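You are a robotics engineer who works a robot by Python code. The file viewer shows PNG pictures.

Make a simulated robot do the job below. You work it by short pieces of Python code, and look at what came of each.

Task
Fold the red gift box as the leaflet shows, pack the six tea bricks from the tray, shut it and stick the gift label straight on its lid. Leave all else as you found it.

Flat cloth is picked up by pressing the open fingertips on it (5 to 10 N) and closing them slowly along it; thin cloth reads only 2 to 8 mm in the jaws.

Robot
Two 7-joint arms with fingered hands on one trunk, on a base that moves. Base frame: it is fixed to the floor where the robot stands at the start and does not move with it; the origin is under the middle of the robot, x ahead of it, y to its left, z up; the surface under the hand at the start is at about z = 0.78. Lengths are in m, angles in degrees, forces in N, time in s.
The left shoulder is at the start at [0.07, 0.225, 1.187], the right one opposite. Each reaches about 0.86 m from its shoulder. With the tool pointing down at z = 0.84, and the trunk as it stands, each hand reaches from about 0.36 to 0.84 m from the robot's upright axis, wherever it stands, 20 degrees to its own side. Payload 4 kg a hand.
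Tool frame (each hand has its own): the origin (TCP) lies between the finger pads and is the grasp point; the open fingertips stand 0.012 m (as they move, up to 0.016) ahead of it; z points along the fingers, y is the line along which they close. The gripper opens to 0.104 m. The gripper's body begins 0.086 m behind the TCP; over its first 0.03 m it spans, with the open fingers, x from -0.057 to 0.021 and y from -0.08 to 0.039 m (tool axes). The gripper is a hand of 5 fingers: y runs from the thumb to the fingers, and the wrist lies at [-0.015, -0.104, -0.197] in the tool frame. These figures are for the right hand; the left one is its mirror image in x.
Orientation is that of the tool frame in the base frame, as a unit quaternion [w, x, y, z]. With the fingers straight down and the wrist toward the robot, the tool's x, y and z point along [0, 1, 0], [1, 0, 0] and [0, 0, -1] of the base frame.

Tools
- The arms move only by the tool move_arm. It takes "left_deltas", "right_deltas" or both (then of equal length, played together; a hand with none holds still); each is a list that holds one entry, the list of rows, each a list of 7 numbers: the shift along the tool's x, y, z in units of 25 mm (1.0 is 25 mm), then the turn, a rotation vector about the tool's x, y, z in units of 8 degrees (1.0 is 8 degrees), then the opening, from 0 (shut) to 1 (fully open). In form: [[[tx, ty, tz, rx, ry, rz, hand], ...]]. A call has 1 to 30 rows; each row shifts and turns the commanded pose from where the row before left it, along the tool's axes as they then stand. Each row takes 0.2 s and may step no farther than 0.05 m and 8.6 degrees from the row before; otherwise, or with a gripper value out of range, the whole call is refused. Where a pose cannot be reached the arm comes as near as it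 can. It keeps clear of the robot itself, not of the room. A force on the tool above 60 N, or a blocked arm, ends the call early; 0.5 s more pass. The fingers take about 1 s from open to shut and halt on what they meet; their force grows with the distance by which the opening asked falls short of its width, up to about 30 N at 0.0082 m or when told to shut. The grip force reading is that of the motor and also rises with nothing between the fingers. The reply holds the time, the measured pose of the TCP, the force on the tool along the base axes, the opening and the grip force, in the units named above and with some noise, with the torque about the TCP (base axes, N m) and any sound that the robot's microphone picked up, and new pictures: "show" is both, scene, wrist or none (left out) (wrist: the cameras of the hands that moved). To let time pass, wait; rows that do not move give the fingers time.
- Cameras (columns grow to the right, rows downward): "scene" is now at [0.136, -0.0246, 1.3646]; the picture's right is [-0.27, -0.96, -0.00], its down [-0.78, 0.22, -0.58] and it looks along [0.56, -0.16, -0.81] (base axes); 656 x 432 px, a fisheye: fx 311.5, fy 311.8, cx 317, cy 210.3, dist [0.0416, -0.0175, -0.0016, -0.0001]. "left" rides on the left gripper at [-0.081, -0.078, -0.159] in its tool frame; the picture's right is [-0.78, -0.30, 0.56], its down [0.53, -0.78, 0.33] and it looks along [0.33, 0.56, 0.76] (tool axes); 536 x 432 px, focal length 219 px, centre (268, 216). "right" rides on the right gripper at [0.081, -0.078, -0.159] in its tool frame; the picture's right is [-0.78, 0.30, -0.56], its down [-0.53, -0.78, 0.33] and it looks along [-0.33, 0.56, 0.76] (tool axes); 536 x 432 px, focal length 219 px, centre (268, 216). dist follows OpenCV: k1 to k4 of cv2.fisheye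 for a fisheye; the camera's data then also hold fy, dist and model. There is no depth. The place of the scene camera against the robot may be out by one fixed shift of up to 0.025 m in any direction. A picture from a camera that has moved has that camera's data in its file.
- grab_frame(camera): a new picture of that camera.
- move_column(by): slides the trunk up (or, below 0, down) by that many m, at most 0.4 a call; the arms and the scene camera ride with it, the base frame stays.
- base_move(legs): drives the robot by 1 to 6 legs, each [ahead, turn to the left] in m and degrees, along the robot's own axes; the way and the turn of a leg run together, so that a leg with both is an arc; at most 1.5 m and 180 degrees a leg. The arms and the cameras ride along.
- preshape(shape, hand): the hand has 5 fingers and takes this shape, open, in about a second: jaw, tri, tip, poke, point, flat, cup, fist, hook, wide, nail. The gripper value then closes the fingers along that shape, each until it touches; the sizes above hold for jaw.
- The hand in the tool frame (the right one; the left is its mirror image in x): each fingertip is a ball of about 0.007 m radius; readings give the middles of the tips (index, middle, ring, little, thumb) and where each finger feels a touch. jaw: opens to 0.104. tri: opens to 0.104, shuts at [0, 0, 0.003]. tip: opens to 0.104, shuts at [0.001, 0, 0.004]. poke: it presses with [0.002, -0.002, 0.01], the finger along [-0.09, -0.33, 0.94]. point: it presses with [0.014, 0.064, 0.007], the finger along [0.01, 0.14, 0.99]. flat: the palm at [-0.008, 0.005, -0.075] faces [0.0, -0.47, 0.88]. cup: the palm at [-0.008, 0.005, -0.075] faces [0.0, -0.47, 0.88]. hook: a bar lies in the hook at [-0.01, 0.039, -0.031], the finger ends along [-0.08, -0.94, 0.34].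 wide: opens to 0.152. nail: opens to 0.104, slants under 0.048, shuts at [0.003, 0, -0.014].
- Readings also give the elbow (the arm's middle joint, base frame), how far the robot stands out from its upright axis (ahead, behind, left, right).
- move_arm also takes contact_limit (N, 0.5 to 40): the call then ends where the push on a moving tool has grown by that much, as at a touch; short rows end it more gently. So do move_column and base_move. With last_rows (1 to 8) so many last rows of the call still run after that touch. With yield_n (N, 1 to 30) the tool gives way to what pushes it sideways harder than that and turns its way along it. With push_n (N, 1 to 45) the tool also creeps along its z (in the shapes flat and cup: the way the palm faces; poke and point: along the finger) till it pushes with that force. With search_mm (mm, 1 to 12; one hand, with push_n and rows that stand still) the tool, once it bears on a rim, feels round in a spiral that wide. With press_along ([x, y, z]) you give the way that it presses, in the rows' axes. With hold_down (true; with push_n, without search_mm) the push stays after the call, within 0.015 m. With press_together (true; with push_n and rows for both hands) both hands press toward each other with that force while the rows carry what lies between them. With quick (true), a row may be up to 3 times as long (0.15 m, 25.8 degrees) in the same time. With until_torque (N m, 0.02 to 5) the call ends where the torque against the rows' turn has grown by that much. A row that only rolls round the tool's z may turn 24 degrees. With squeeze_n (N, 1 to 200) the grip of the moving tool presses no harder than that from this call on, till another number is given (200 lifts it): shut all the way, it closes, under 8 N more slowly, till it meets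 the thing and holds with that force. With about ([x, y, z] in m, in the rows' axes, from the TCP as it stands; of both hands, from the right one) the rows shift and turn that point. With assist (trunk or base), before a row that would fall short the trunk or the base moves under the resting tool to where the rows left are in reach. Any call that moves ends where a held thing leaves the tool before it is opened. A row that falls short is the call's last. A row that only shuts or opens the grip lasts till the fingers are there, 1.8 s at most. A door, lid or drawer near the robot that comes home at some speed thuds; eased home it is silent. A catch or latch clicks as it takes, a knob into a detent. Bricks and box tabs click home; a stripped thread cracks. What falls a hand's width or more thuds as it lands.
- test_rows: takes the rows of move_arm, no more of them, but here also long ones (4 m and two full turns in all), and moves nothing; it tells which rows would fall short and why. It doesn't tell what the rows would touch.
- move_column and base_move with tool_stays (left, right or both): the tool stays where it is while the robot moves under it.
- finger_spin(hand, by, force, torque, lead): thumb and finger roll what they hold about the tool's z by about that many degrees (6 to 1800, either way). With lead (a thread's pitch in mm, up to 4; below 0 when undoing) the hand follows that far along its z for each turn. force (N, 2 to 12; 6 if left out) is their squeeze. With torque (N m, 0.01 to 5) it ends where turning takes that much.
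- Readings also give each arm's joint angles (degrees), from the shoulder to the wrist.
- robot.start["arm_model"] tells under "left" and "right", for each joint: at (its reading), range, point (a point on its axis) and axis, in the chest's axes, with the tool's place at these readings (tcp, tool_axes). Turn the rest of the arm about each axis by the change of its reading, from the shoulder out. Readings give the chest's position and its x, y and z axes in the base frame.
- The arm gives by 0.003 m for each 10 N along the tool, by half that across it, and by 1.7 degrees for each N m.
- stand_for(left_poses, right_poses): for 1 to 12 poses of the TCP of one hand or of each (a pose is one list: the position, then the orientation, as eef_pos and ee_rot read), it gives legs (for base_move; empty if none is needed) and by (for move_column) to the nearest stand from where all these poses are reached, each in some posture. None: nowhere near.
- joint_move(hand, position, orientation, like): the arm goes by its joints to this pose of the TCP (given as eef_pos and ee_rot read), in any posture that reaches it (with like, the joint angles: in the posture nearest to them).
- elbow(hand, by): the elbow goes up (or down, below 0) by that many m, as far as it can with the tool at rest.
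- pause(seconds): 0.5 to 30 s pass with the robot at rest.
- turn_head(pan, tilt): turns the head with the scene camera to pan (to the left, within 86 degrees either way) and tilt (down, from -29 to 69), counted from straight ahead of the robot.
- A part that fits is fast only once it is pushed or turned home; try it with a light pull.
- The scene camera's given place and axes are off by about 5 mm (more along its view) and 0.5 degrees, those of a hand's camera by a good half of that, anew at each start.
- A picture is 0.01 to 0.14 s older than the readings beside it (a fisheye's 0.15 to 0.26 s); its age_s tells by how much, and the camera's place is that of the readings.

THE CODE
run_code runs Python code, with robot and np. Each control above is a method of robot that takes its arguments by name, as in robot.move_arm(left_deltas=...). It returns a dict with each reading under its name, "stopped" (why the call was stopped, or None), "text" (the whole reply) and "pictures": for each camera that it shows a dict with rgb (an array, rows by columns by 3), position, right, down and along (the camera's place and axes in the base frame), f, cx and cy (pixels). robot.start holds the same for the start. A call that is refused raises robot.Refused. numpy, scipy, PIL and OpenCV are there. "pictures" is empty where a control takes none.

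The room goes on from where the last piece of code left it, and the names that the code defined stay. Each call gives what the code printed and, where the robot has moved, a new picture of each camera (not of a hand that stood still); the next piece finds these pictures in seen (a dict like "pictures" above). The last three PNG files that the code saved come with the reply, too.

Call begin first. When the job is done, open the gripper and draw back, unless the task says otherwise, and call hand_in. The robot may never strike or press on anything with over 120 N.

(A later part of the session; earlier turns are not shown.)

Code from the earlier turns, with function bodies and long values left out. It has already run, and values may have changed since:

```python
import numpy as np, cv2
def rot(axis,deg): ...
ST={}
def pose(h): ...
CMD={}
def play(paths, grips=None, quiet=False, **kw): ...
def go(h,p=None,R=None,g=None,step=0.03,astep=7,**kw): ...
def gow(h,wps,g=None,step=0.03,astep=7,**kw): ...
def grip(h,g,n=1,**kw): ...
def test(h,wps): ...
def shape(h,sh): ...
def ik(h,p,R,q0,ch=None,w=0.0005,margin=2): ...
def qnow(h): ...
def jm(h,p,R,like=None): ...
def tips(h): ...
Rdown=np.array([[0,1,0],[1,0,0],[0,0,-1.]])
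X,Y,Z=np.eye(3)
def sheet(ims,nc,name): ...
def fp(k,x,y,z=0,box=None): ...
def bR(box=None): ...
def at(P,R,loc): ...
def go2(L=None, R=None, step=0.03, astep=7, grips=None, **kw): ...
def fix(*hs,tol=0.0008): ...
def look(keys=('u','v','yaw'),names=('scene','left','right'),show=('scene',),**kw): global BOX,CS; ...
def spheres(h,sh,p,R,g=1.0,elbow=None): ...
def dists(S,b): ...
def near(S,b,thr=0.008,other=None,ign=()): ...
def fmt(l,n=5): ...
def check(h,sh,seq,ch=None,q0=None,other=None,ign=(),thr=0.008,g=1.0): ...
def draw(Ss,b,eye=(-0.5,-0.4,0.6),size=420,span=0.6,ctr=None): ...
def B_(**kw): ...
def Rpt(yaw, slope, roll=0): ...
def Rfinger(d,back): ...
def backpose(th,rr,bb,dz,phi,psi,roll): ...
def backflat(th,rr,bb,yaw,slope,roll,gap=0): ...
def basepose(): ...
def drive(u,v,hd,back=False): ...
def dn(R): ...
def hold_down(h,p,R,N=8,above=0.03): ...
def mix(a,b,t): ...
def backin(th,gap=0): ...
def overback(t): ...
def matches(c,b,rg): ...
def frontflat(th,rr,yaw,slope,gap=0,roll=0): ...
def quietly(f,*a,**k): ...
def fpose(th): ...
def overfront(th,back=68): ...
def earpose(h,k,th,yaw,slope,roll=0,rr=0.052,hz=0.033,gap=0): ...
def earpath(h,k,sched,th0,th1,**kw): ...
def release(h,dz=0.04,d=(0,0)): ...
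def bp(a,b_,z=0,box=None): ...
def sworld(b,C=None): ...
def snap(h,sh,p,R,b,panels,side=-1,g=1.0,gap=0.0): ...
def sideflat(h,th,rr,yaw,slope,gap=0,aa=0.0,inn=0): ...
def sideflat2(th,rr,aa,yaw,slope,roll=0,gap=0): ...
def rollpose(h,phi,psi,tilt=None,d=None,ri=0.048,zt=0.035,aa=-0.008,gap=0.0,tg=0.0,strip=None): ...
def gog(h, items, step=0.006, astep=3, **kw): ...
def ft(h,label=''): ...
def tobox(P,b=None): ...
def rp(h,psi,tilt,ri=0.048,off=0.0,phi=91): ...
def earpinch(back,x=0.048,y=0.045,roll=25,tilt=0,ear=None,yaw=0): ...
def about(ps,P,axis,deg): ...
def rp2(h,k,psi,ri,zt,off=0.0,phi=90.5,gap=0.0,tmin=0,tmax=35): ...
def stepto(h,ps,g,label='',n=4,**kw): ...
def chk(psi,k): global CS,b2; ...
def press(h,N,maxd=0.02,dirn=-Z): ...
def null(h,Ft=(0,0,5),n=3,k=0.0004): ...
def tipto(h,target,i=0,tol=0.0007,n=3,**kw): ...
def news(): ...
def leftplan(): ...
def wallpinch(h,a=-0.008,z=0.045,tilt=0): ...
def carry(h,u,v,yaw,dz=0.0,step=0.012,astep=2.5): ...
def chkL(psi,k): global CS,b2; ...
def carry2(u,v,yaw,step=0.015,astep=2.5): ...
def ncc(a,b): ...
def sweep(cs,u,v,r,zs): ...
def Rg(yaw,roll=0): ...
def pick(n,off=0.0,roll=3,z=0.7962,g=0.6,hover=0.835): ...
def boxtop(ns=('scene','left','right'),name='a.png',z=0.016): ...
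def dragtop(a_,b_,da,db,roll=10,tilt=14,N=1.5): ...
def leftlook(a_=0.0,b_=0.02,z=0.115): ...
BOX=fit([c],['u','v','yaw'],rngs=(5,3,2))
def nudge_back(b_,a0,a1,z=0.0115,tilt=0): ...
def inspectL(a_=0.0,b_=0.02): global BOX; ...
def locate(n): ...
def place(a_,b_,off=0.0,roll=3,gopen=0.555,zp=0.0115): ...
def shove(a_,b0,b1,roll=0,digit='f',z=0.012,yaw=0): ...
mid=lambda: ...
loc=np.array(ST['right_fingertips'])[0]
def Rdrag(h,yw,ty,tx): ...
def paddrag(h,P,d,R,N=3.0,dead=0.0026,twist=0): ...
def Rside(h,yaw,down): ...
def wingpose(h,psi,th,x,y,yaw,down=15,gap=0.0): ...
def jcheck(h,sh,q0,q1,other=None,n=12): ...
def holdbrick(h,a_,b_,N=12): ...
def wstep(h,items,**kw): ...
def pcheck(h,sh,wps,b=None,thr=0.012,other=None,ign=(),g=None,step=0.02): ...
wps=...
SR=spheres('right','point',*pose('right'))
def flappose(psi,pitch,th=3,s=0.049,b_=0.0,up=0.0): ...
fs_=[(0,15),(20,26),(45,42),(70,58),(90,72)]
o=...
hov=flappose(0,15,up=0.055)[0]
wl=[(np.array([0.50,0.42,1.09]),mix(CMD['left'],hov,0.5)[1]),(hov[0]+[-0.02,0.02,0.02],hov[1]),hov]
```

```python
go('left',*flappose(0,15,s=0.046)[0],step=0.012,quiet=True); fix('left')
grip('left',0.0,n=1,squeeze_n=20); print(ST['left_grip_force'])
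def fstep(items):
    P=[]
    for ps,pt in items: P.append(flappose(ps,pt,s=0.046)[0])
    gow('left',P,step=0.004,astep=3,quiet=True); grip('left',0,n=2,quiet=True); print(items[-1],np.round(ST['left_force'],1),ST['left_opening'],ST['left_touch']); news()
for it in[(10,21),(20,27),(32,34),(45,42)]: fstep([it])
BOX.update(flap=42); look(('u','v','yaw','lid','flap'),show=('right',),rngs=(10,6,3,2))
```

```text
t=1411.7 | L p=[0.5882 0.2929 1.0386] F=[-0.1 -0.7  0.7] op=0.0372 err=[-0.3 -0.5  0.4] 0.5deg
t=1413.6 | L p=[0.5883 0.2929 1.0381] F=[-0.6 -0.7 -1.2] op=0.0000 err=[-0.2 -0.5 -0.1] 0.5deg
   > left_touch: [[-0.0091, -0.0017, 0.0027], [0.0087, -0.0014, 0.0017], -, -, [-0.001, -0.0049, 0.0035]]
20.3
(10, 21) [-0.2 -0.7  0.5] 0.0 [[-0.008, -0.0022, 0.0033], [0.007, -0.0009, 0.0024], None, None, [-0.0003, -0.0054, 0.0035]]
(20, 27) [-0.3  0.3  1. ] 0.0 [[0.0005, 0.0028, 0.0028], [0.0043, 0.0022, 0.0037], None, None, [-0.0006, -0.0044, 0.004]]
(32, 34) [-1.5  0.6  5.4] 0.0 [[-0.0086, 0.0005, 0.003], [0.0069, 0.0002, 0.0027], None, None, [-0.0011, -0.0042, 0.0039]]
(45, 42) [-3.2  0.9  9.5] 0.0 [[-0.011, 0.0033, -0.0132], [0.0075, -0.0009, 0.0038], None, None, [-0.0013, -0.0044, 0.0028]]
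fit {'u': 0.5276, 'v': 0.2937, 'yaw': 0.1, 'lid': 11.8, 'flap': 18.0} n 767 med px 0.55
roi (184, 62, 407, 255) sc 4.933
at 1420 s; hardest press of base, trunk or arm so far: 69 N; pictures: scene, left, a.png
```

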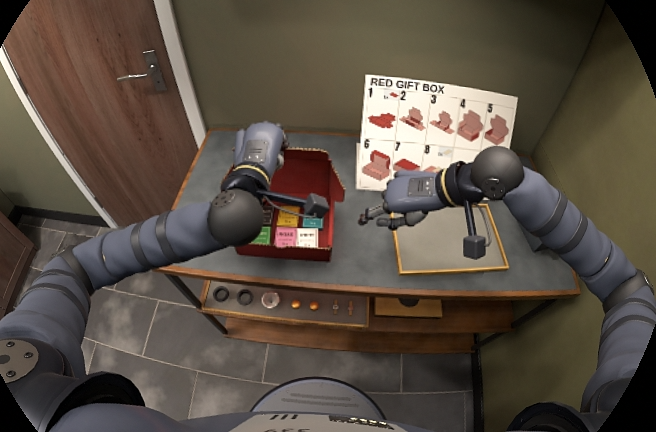

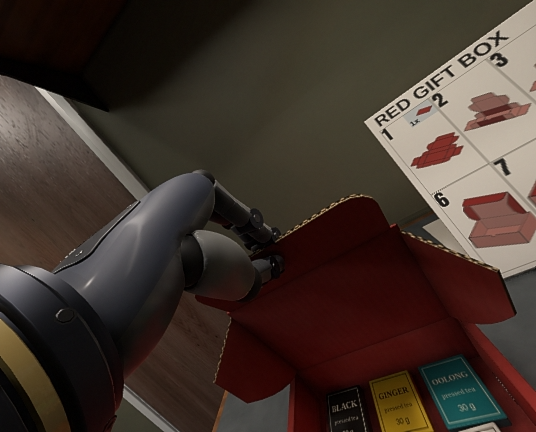

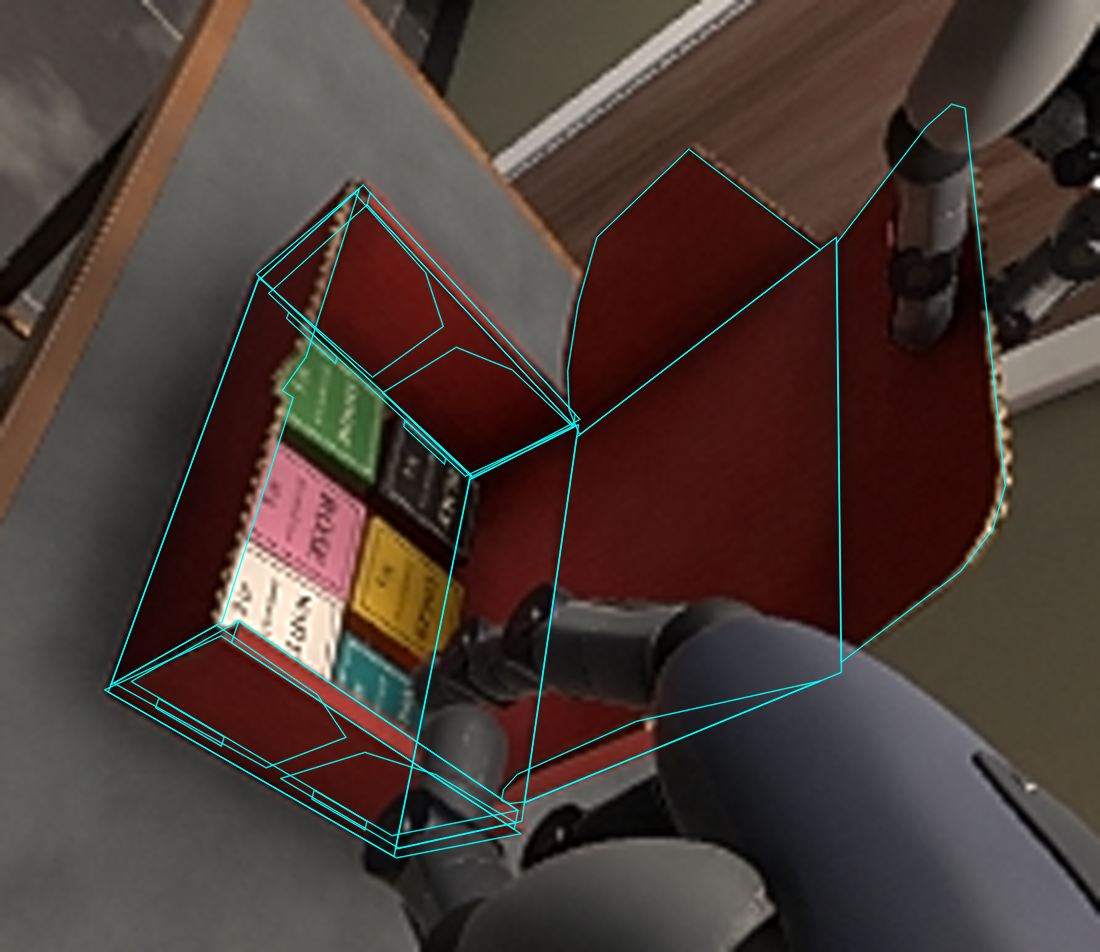

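```python
def fstep(items):
    P=[flappose(ps,pt,th=th,s=0.046)[0] for ps,pt,th in items]
    gow('left',P,step=0.003,astep=3,quiet=True); grip('left',0,n=2,quiet=True); print(items[-1],np.round(ST['left_force'],1),ST['left_opening'],ST['left_touch']); news()
for it in[(55,44,-1),(65,48,-2)]: fstep([it])
BOX.update(flap=50,lid=4); look(('u','v','yaw','lid','flap'),show=('right',),rngs=(14,10,6,3,2))
```

```text
(55, 44, -1) [-2.4 -0.2 13.2] 0.0 [[-0.0071, 0.0, 0.0031], [0.0085, 0.001, 0.0024], None, None, [0.0, -0.0032, 0.002]]
(65, 48, -2) [-2.1  1.2 11.2] 0.0 [[-0.0068, -0.0008, 0.0054], [0.0089, 0.0004, 0.003], None, None, [-0.0006, -0.0024, 0.0021]]
fit {'u': 0.5282, 'v': 0.2945, 'yaw': 0.7, 'lid': 3.9, 'flap': 47.9} n 819 med px 0.56
roi (185, 67, 396, 255) sc 5.213
at 1423 s; hardest press of base, trunk or arm so far: 69 N; pictures: scene, left, a.png
```

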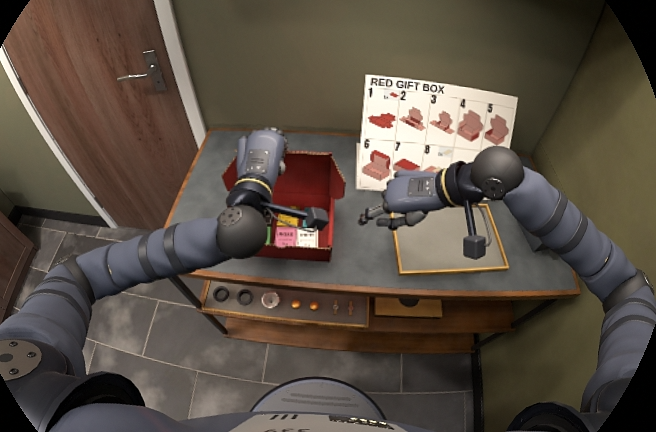

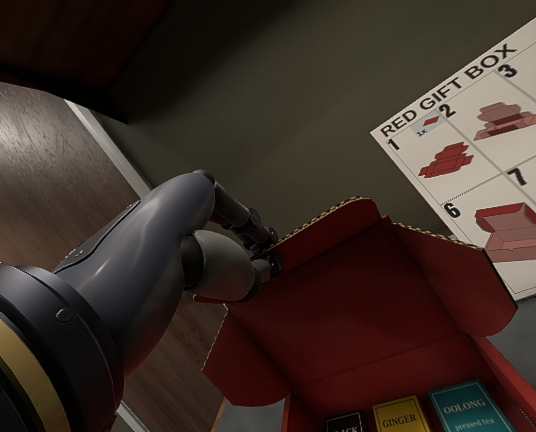

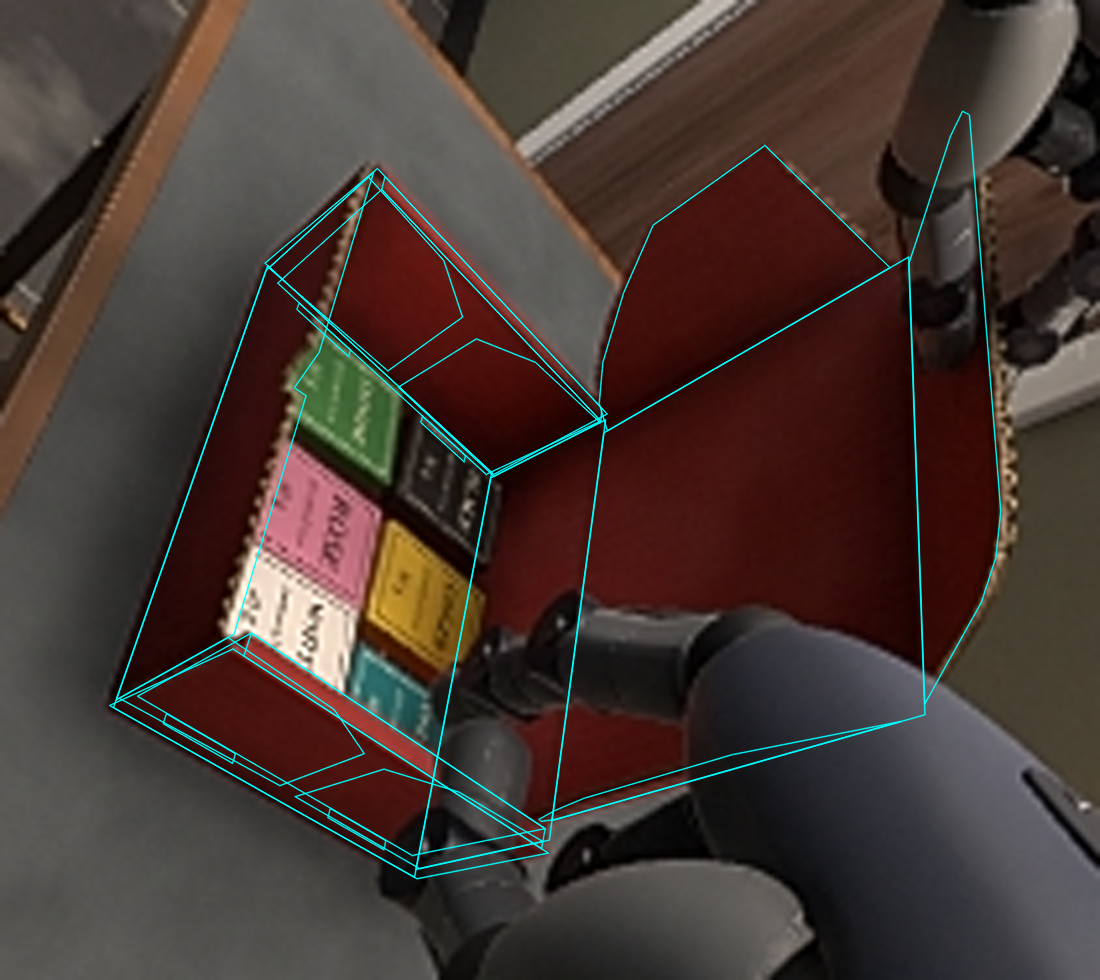

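```python
for it in[(80,60,-1),(92,70,0),(102,78,1)]: fstep([it])
BOX.update(flap=94,lid=2); look(('u','v','yaw','lid','flap'),show=('right',),rngs=(14,10,6,3,2))
```

```text
(80, 60, -1) [-2.1 -1.6  7. ] 0.0 [[-0.0059, -0.0013, 0.0048], [0.0088, -0.0012, 0.0052], None, None, [-0.0004, -0.0044, 0.0022]]
(92, 70, 0) [-1.4 -0.4  7.5] 0.0 [[-0.0059, -0.001, 0.0054], [0.0052, -0.0002, 0.0087], None, None, [0.0002, -0.0052, 0.001]]
(102, 78, 1) [-1.5  0.   9.2] 0.0 [[-0.0065, -0.0006, 0.0044], [0.0042, 0.0014, 0.0085], None, None, [0.0001, -0.0058, 0.0008]]
fit {'u': 0.5294, 'v': 0.2945, 'yaw': 1.0, 'lid': 2.6, 'flap': 97.3} n 874 med px 0.53
roi (186, 74, 383, 255) sc 5.584
at 1429 s; hardest press of base, trunk or arm so far: 69 N; pictures: scene, left, a.png
```

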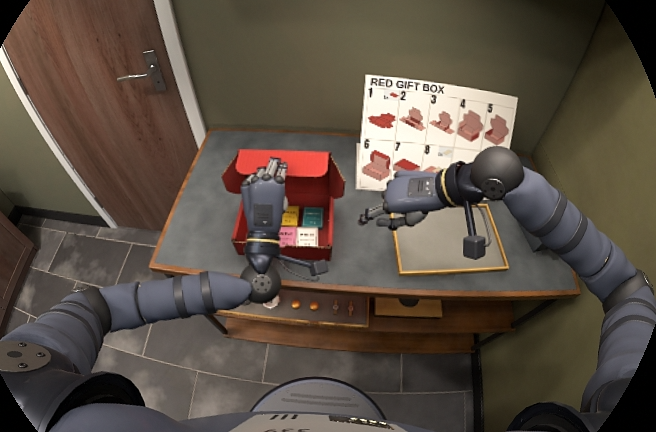

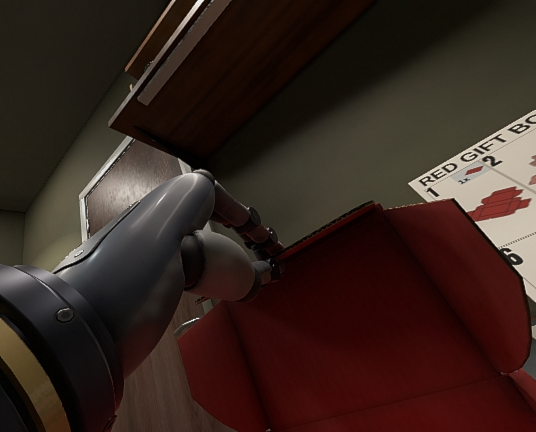

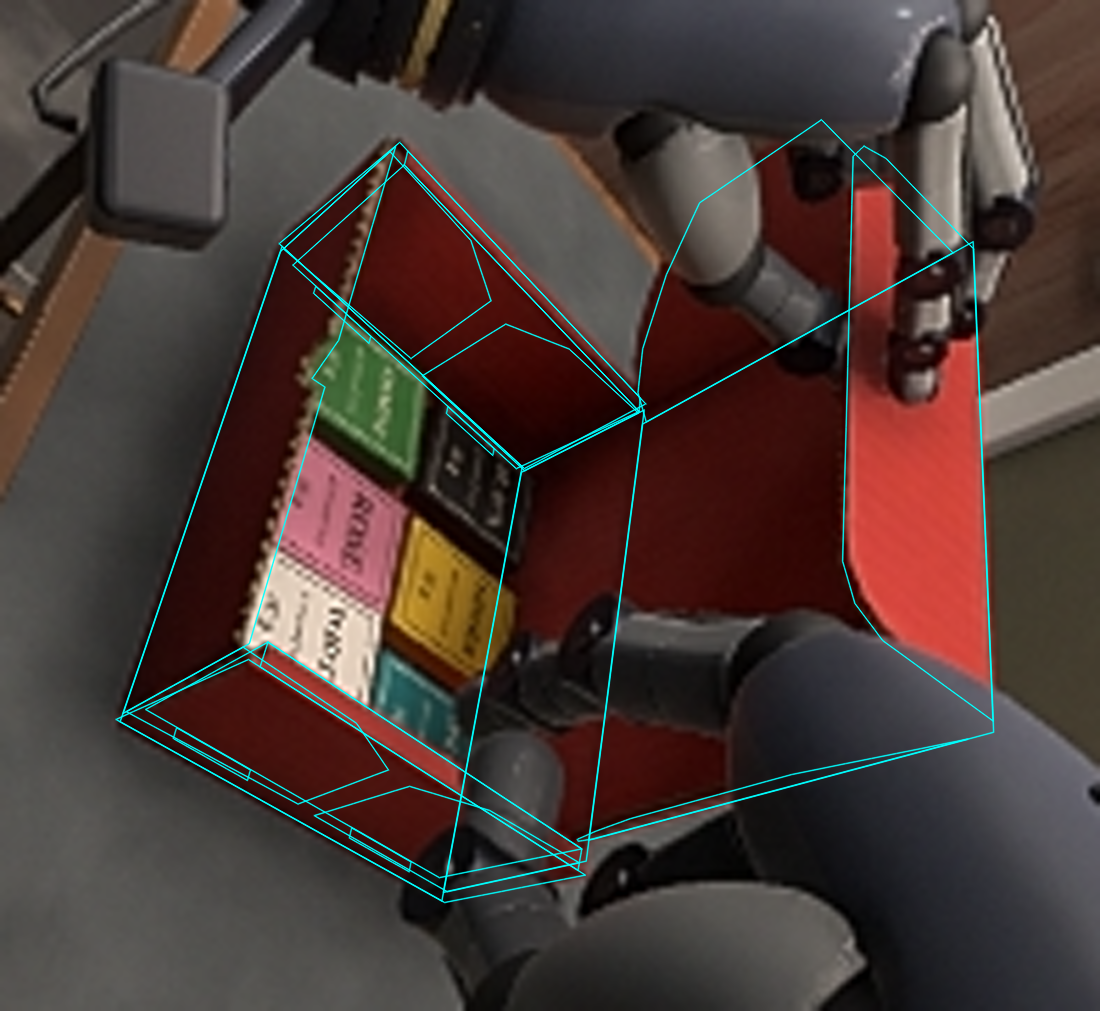

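```python
for it in[(85,68,1),(72,60,2)]: fstep([it])
grip('left',0.3,n=2,quiet=True); news()
p,R=CMD['left']; go('left',p-R[:,2]*0.05,step=0.01,quiet=True)
go('left',CMD['left'][0]+[-0.02,0.10,0.0],quiet=True)
BOX.update(flap=66); look(('u','v','yaw','lid','flap','wingL','wingR'),show=('scene','right'),rngs=(10,6,3,2))
```

```text
(85, 68, 1) [-0.9  0.8  4.2] 0.0 [[-0.0093, -0.0015, 0.0052], [0.0058, 0.0001, 0.0068], None, None, [-0.0007, -0.0057, 0.0015]]
(72, 60, 2) [0.5 0.9 1.7] 0.0 [[-0.0091, -0.001, 0.0046], [0.0077, -0.0011, 0.0049], None, None, [-0.0012, -0.0051, 0.0018]]
fit {'u': 0.5295, 'v': 0.2944, 'yaw': 1.5, 'lid': 4.2, 'flap': 64.5, 'wingL': 62.0, 'wingR': 59.3} n 1012 med px 0.55
roi (201, 130, 364, 281) sc 6.748
roi (186, 68, 382, 255) sc 5.612
at 1437 s; hardest press of base, trunk or arm so far: 69 N; pictures: scene, left, a.png, b.png
```

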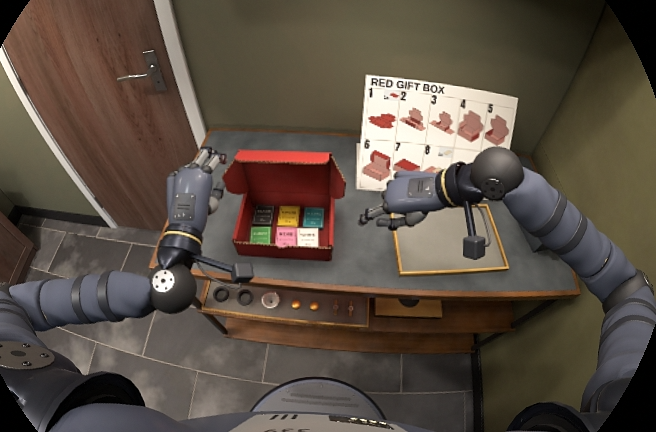

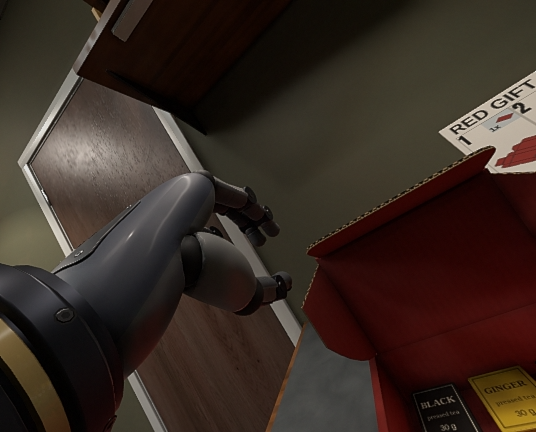

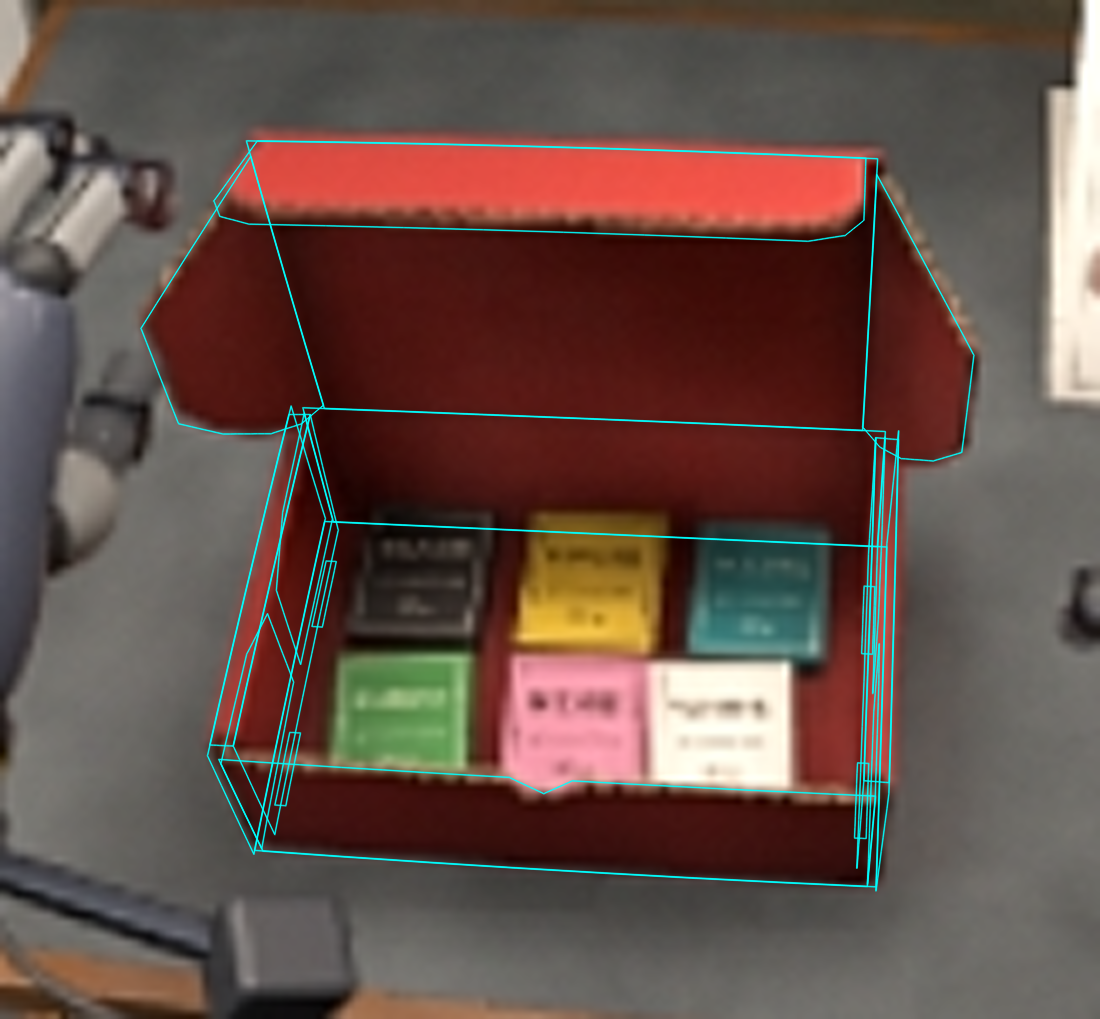

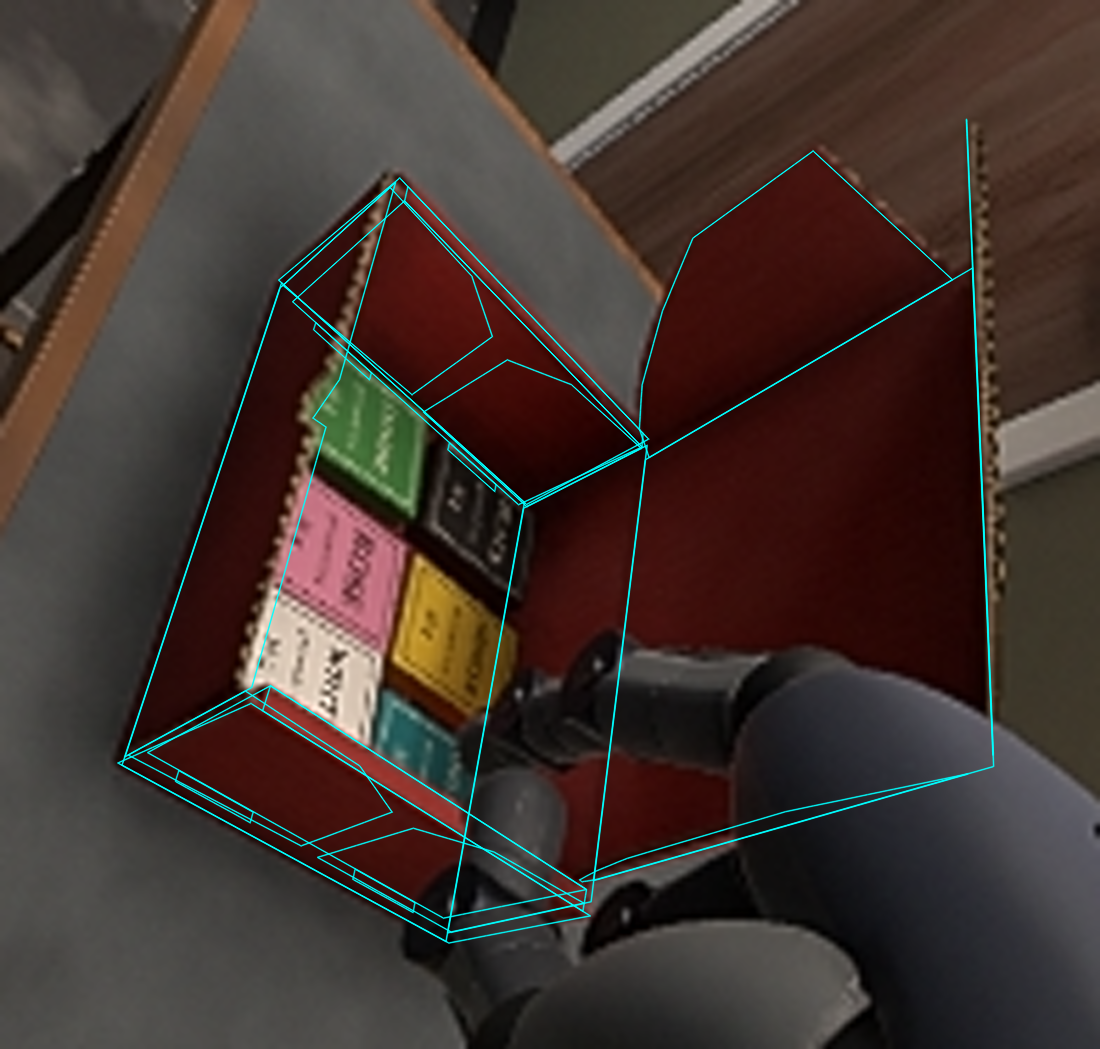

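```python
shape('left','point')
def wp2(h,psi,th,x=0.036,y=0.108,yaw=-15,down=25,gap=0.0): return wingpose(h,psi,th,x,y,yaw,down,gap)
for h in('right','left'):
    st=wp2(h,60,4,x=0.040,gap=0.02)[0]; s=1 if h=='left' else -1
    pre=[(st[0]+[-0.02,s*0.03,0.02],st[1]),st]
    pcheck(h,'point',pre,thr=0.02)
    q=ik(h,*st,[20,30,-30,95,95,-45,10])[0]
    seq=[]
    for ps,th in[(60,4),(80,6),(96,8),(96,25),(96,45),(96,60),(96,65)]:
        p_,b=wp2(h,ps,th); b.update(wingL=ps,wingR=ps); seq.append((p_,b))
    check(h,'point',seq,q0=q,thr=0.012)
print(qnow('left'),qnow('right'))
```

```text
t=1439.1 | L p=[0.4845 0.3934 1.0306] F=[-0.3 -0.3 -0.4] op=0.0000 err=[-1.7 -0.8  1.1] 0.4deg
right ik 0mm margin 22 [  7  20 -26 116  27 -41  70] wingR/index3@17:18
0 ik 0mm [  0   0 -14 116  29 -51  47] | wingR/index3:-2 wingR/index2:9 wingR/thumb3:10
1 ik 0mm [ -2  -1 -15 117  26 -50  47] | wingR/index3:-1
2 ik 0mm [ -3  -2 -16 118  25 -50  48] | wingR/index3:-0
3 ik 0mm [ -9  -1 -17 119  25 -46  46] | wingR/index3:-0
4 ik 0mm [-14   2 -19 118  27 -39  44] | wingR/index3:-0
5 ik 0mm [-16   4 -20 115  29 -33  42] | wingR/index3:-0
6 ik 0mm [-16   4 -20 113  30 -31  41] | wingR/index3:-0 innR/index3:4 stripR/index3:4 sideR/index3:6 earFR/index3:8
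left ik 0mm margin 2 [ 13  74 -43 111 -32  -1 170] wingL/index3@13:18
0 ik 0mm [ -9  40   1 114  72 -35  41] | wingL/index3:-3 wingL/index2:8 wingL/thumb3:11
1 ik 0mm [-11  39   1 116  69 -35  43] | wingL/index3:-2 wingL/index2:12
2 ik 0mm [-12  38   0 118  66 -35  44] | wingL/index3:-1
3 ik 0mm [-18  38   1 120  69 -31  40] | wingL/index3:-1
4 ik 0mm [-24  37   0 118  74 -25  31] | wingL/index3:-1
5 ik 0mm [-25  36  -1 114  81 -23  20] | wingL/index3:-1
6 ik 0mm [-25  35  -2 113  84 -22  17] | wingL/index3:-1 innL/index3:3 stripL/index3:3 sideL/index3:6 earFL/index3:8
[ 25.1  62.4 -66.  137.1 -53.3 -72.2  97.1] [ 51.2  49.7 -57.4 120.1  71.3 -63.6 -23.3]
at 1439 s; hardest press of base, trunk or arm so far: 69 N; pictures: scene, left
```

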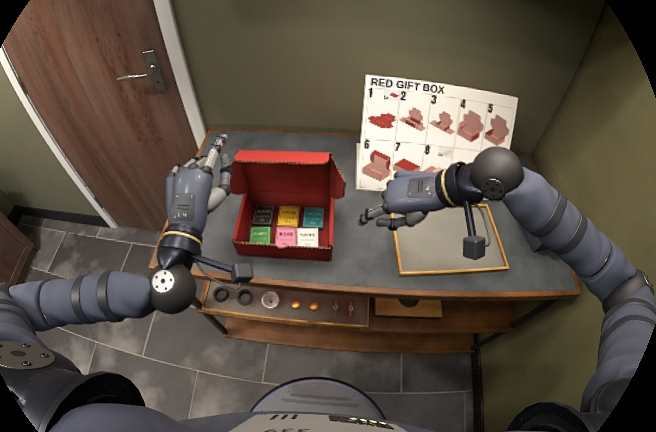

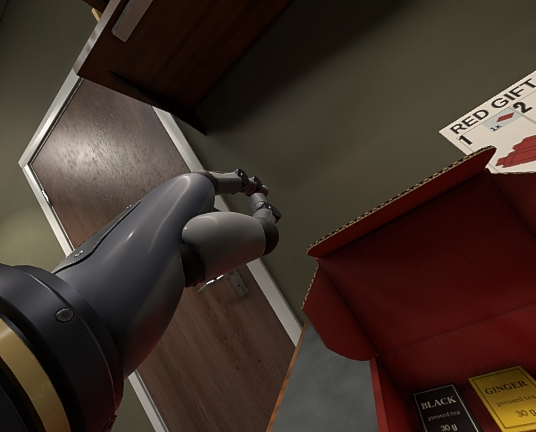

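```python
go('left',CMD['left'][0]+[-0.0,0.10,0.02],quiet=True)
st=wp2('left',60,4,x=0.040,gap=0.02)[0]; tgt=(st[0]+[-0.02,0.06,0.06],st[1])
q1,e,a=ik('left',*tgt,[-5,40,0,110,80,-40,30]); q0=qnow('left'); print(q0,q1,e)
jcheck('left','point',q0,q1)
stR=wp2('right',60,4,x=0.040,gap=0.02)[0]
test('right',[(stR[0]+[-0.02,-0.03,0.02],stR[1]),stR]+[wp2('right',ps,th)[0] for ps,th in[(60,4),(96,8),(96,25),(96,45),(96,62)]])
```

```text
[ 21.5  85.  -61.  135.9 -54.4 -63.6 119.8] [-13.2814  44.9433  18.3369 114.2259  87.9119 -45.6174  34.5484] 0.0001847051853514535
0.00 [0.484  0.4968 1.0488] 
0.09 [0.4997 0.5089 1.0232] 
0.18 [0.509  0.5158 0.9971] 
0.27 [0.5128 0.5168 0.9722] 
0.36 [0.5123 0.5119 0.9507] 
0.45 [0.5087 0.5023 0.9345] 
0.55 [0.5037 0.4896 0.9256] 
0.64 [0.4984 0.4765 0.9252] wingL/thumb3:55 wingL/thumb2:58 wingL/index3:60
0.73 [0.494  0.4662 0.9336] wingL/index3:49 wingL/thumb3:50 wingL/thumb2:56
0.82 [0.4907 0.4619 0.9503] wingL/index3:44 wingL/thumb3:55 wingL/index2:56
0.91 [0.4879 0.4668 0.9738] wingL/index3:55
1.00 [0.4843 0.483  1.0019] 
every row is in reach
right fingertips at the last pose, as now bent (base frame): [[0.522, 0.066, 0.867], [0.431, 0.045, 0.87], [0.423, 0.036, 0.859], [0.419, 0.029, 0.849], [0.482, 0.062, 0.882]]
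at 1440 s; hardest press of base, trunk or arm so far: 69 N; pictures: scene, left
```

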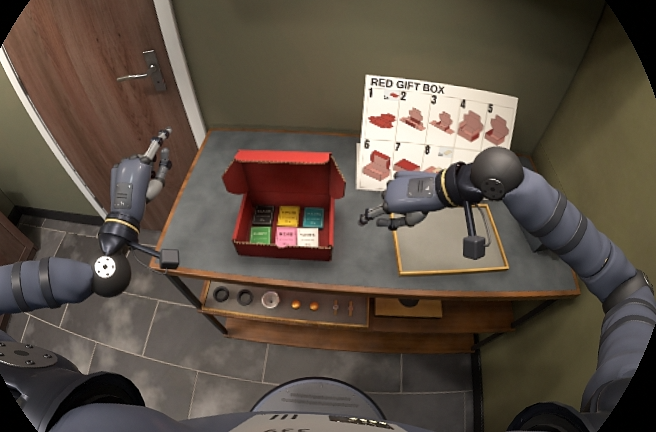

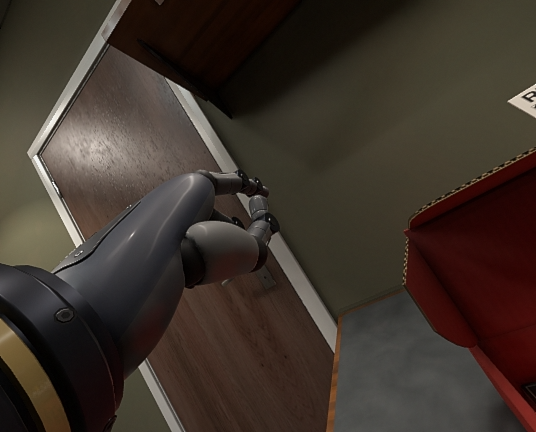

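```python
jm('left',*tgt,like=q1)
st=wp2('left',60,4,x=0.040,gap=0.015)[0]; stR=wp2('right',60,4,x=0.040,gap=0.015)[0]
go2([(st[0]+[-0.01,0.03,0.02],st[1]),st],[(stR[0]+[-0.02,-0.03,0.02],stR[1]),stR],quiet=True); fix('left','right')
look(('u','v','yaw','lid','flap','wingL','wingR'),show=(),rngs=(4,3,2))
def dstep(items,**kw):
    go2([wp2('left',ps,th,x)[0] for ps,th,x in items],[wp2('right',ps,th,x)[0] for ps,th,x in items],step=0.004,astep=3,quiet=True,**kw)
    play({h:[CMD[h]]*2 for h in('left','right')},quiet=True)
    print(items[-1],*[(h[0],np.round(ST[h+'_force'],1),tobox(tips(h))[0],ST[h+'_touch'][0] is not None if ST.get(h+'_touch') else None) for h in('left','right')]); news()
dstep([(62,4,0.040)]); dstep([(80,5,0.038)]); dstep([(95,7,0.036)])
BOX.update(wingL=93,wingR=93,lid=7)
look(('u','v','yaw','lid','wingL','wingR'),show=('scene','left','right'),rngs=(6,3,2))
```

```text
t=1444.5 | L p=[0.4846 0.4836 1.0007] F=[-0.6 -0.6 -0.5] op=0.0000 err=[ 0.4  0.6 -1.2] 0.1deg
fit {'u': 0.5292, 'v': 0.2929, 'yaw': 1.1, 'lid': 3.6, 'flap': 66.0, 'wingL': 59.0, 'wingR': 61.7} n 1163 med px 0.54
(62, 4, 0.04) ('l', array([0.2, 0.3, 0.8]), array([0.0298, 0.1216, 0.1712]), True) ('r', array([ 0.2,  0.3, -0.8]), array([ 0.0303, -0.1208,  0.1727]), True)
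(80, 5, 0.038) ('l', array([-0.1, -0. , -0.6]), array([0.0221, 0.1094, 0.1718]), True) ('r', array([ 0.4, -1.9,  0.1]), array([ 0.0236, -0.1099,  0.1713]), True)
(95, 7, 0.036) ('l', array([-0.7,  1.9,  0.5]), array([0.0191, 0.1022, 0.1687]), True) ('r', array([-0.2, -2.5, -0.2]), array([ 0.02 , -0.101,  0.169]), True)
fit {'u': 0.5293, 'v': 0.2934, 'yaw': 1.4, 'lid': 6.2, 'wingL': 94.6, 'wingR': 89.3} n 1161 med px 0.66
roi (211, 132, 354, 281) sc 7.383
roi (174, 121, 455, 367) sc 3.915
roi (86, 136, 356, 372) sc 4.074
at 1456 s; hardest press of base, trunk or arm so far: 69 N; pictures: scene, right, left, a.png, b.png, c.png
```

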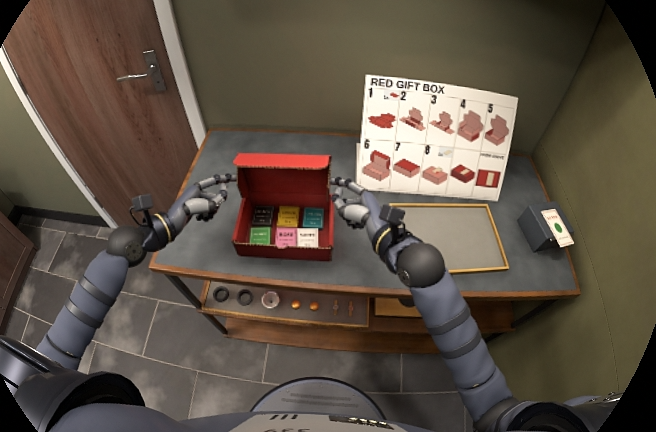

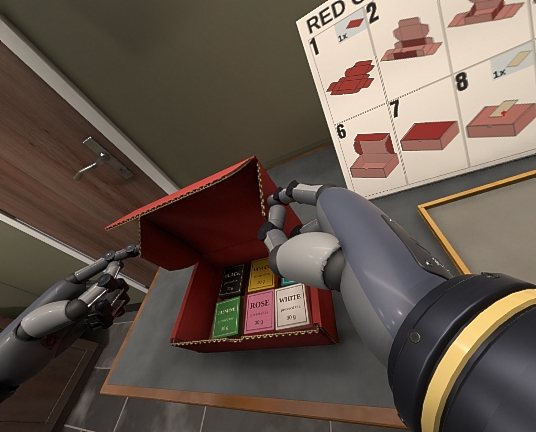

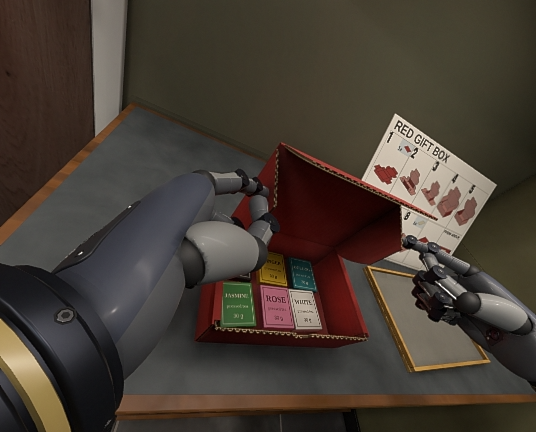

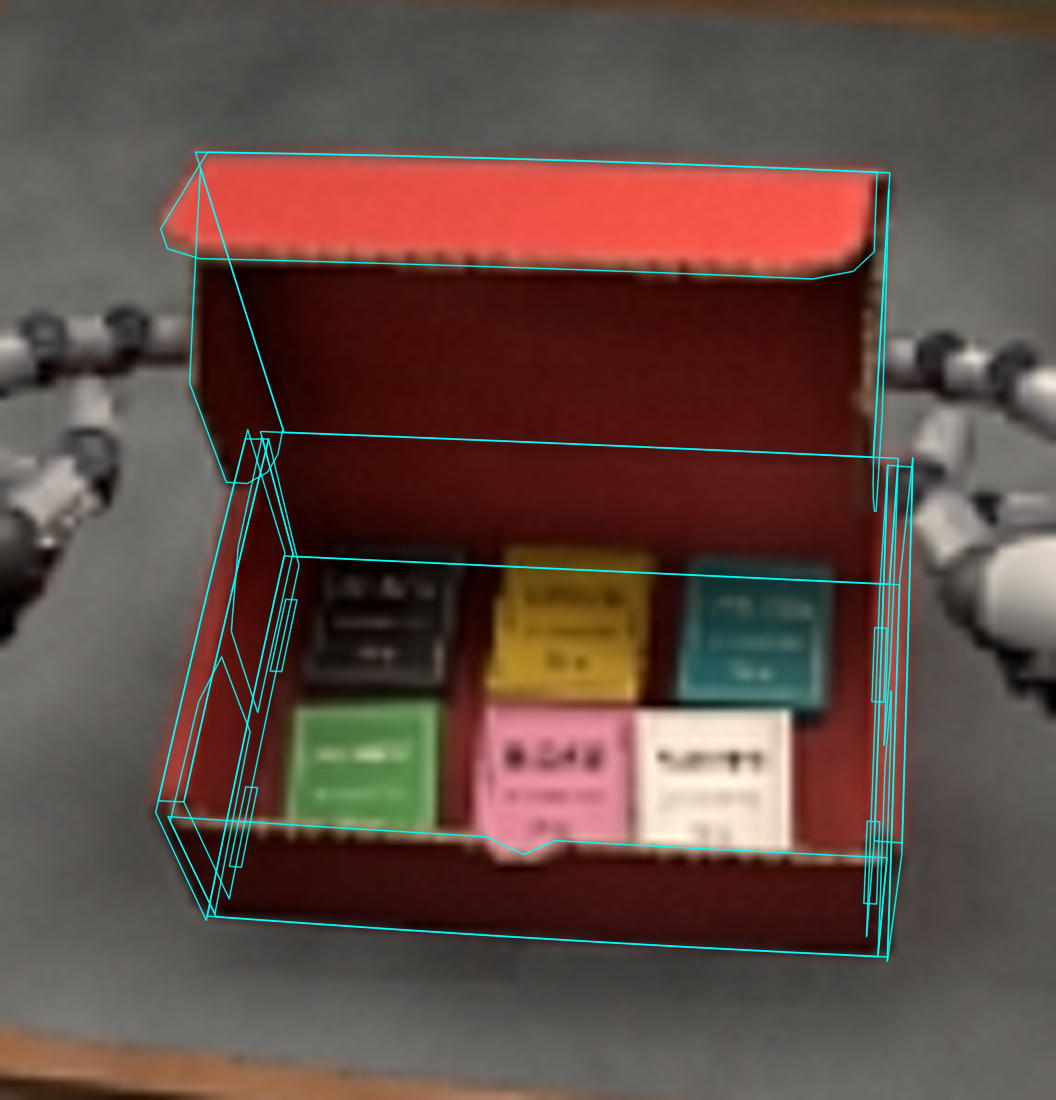

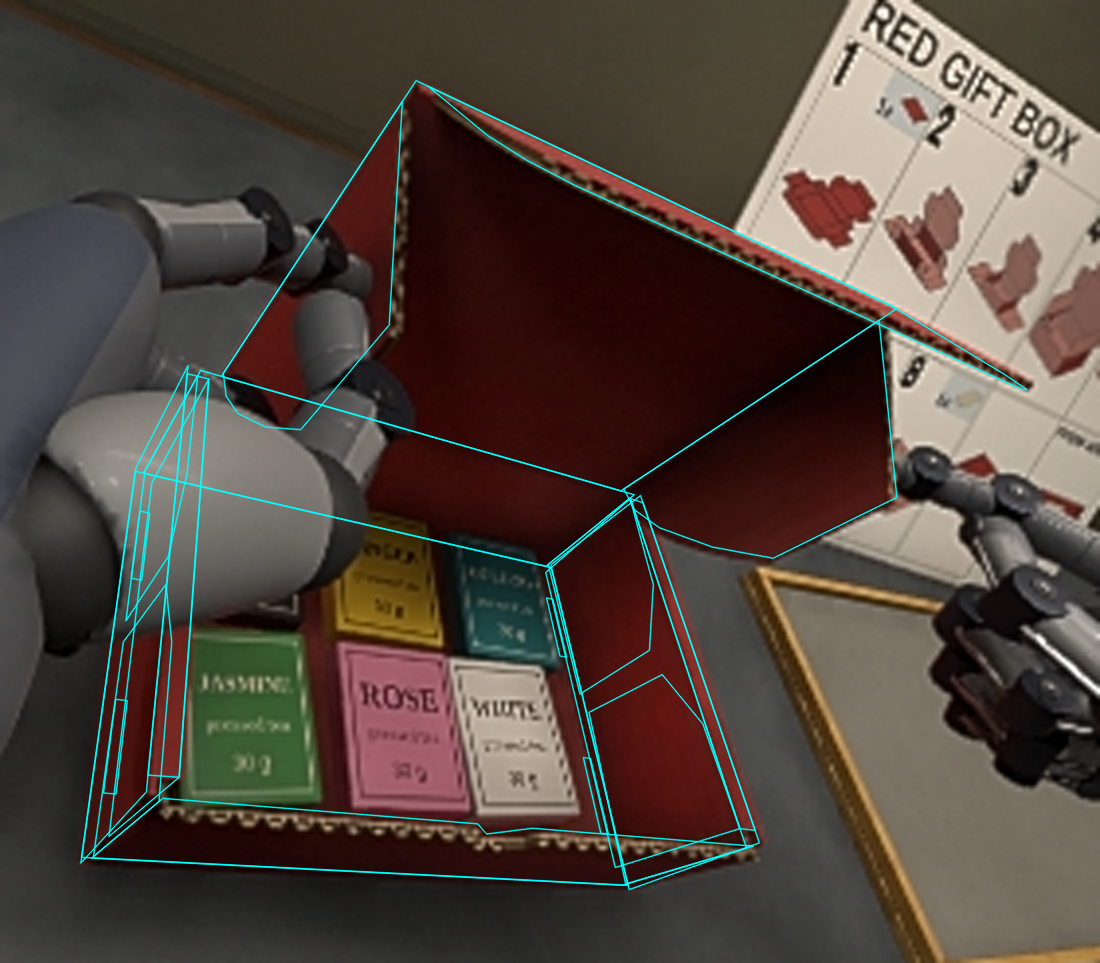

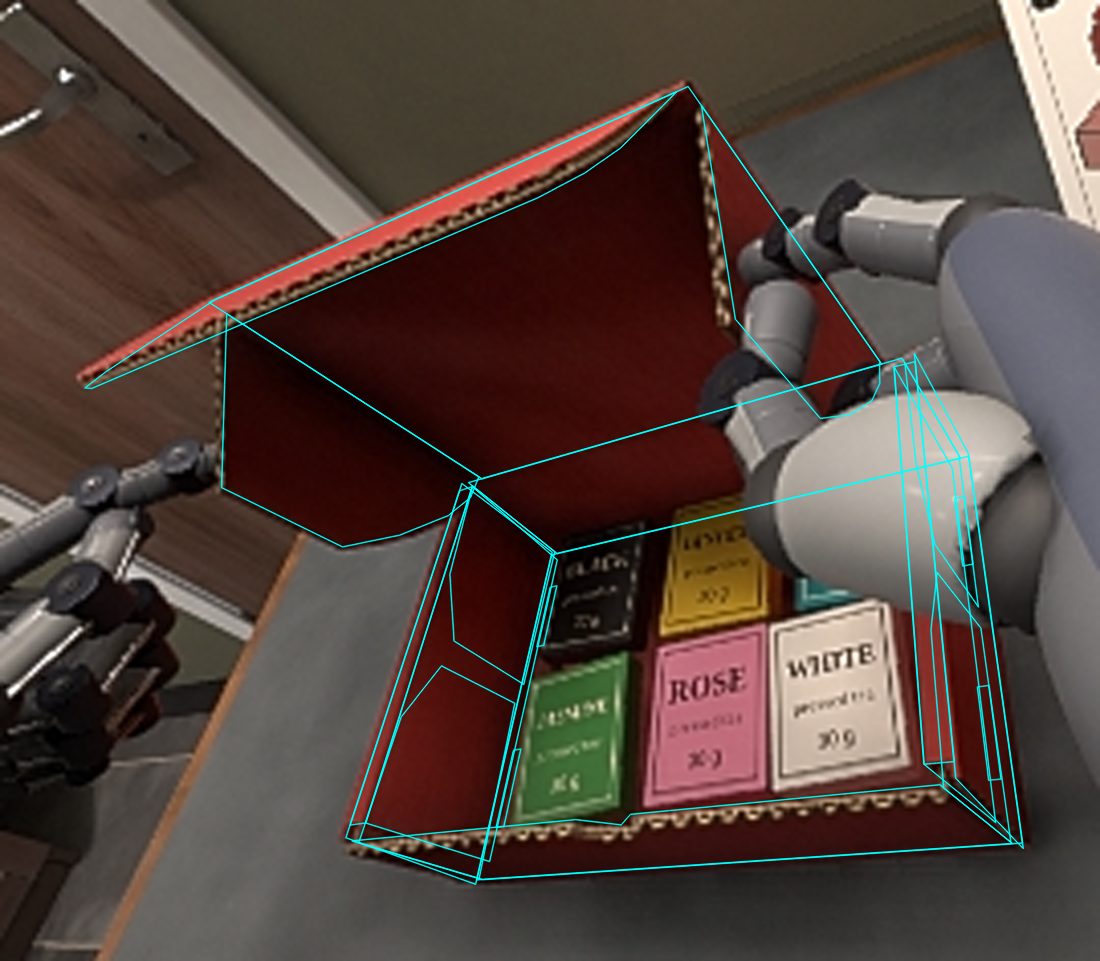

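```python
dstep([(96,12,0.036),(96,18,0.036)]); dstep([(96,26,0.036)]); dstep([(96,35,0.036)])
BOX.update(wingL=95,wingR=94,lid=32)
look(('u','v','yaw','lid'),show=('left','right'),rngs=(10,6,3,2))
```

```text
(96, 18, 0.036) ('l', array([0.4, 0.4, 1. ]), array([0.0012, 0.0989, 0.1584]), True) ('r', array([-0.3, -1.8, -1. ]), array([-0.0002, -0.1001,  0.159 ]), True)
(96, 26, 0.036) ('l', array([-0.9,  0.2, -1.4]), array([-0.0126,  0.0977,  0.1458]), True) ('r', array([0.4, 0.6, 0.6]), array([-0.0102, -0.0974,  0.1487]), True)
(96, 35, 0.036) ('l', array([ 0.3, -0.7,  0.7]), array([-0.0252,  0.0988,  0.1336]), True) ('r', array([ 0.6, -0.4,  0.7]), array([-0.0233, -0.1   ,  0.1336]), True)
fit {'u': 0.5303, 'v': 0.2931, 'yaw': 0.2, 'lid': 31.1} n 756 med px 0.76
roi (184, 111, 455, 331) sc 4.059
roi (85, 129, 344, 334) sc 4.247
at 1462 s; hardest press of base, trunk or arm so far: 69 N; pictures: scene, right, left, a.png, b.png
```

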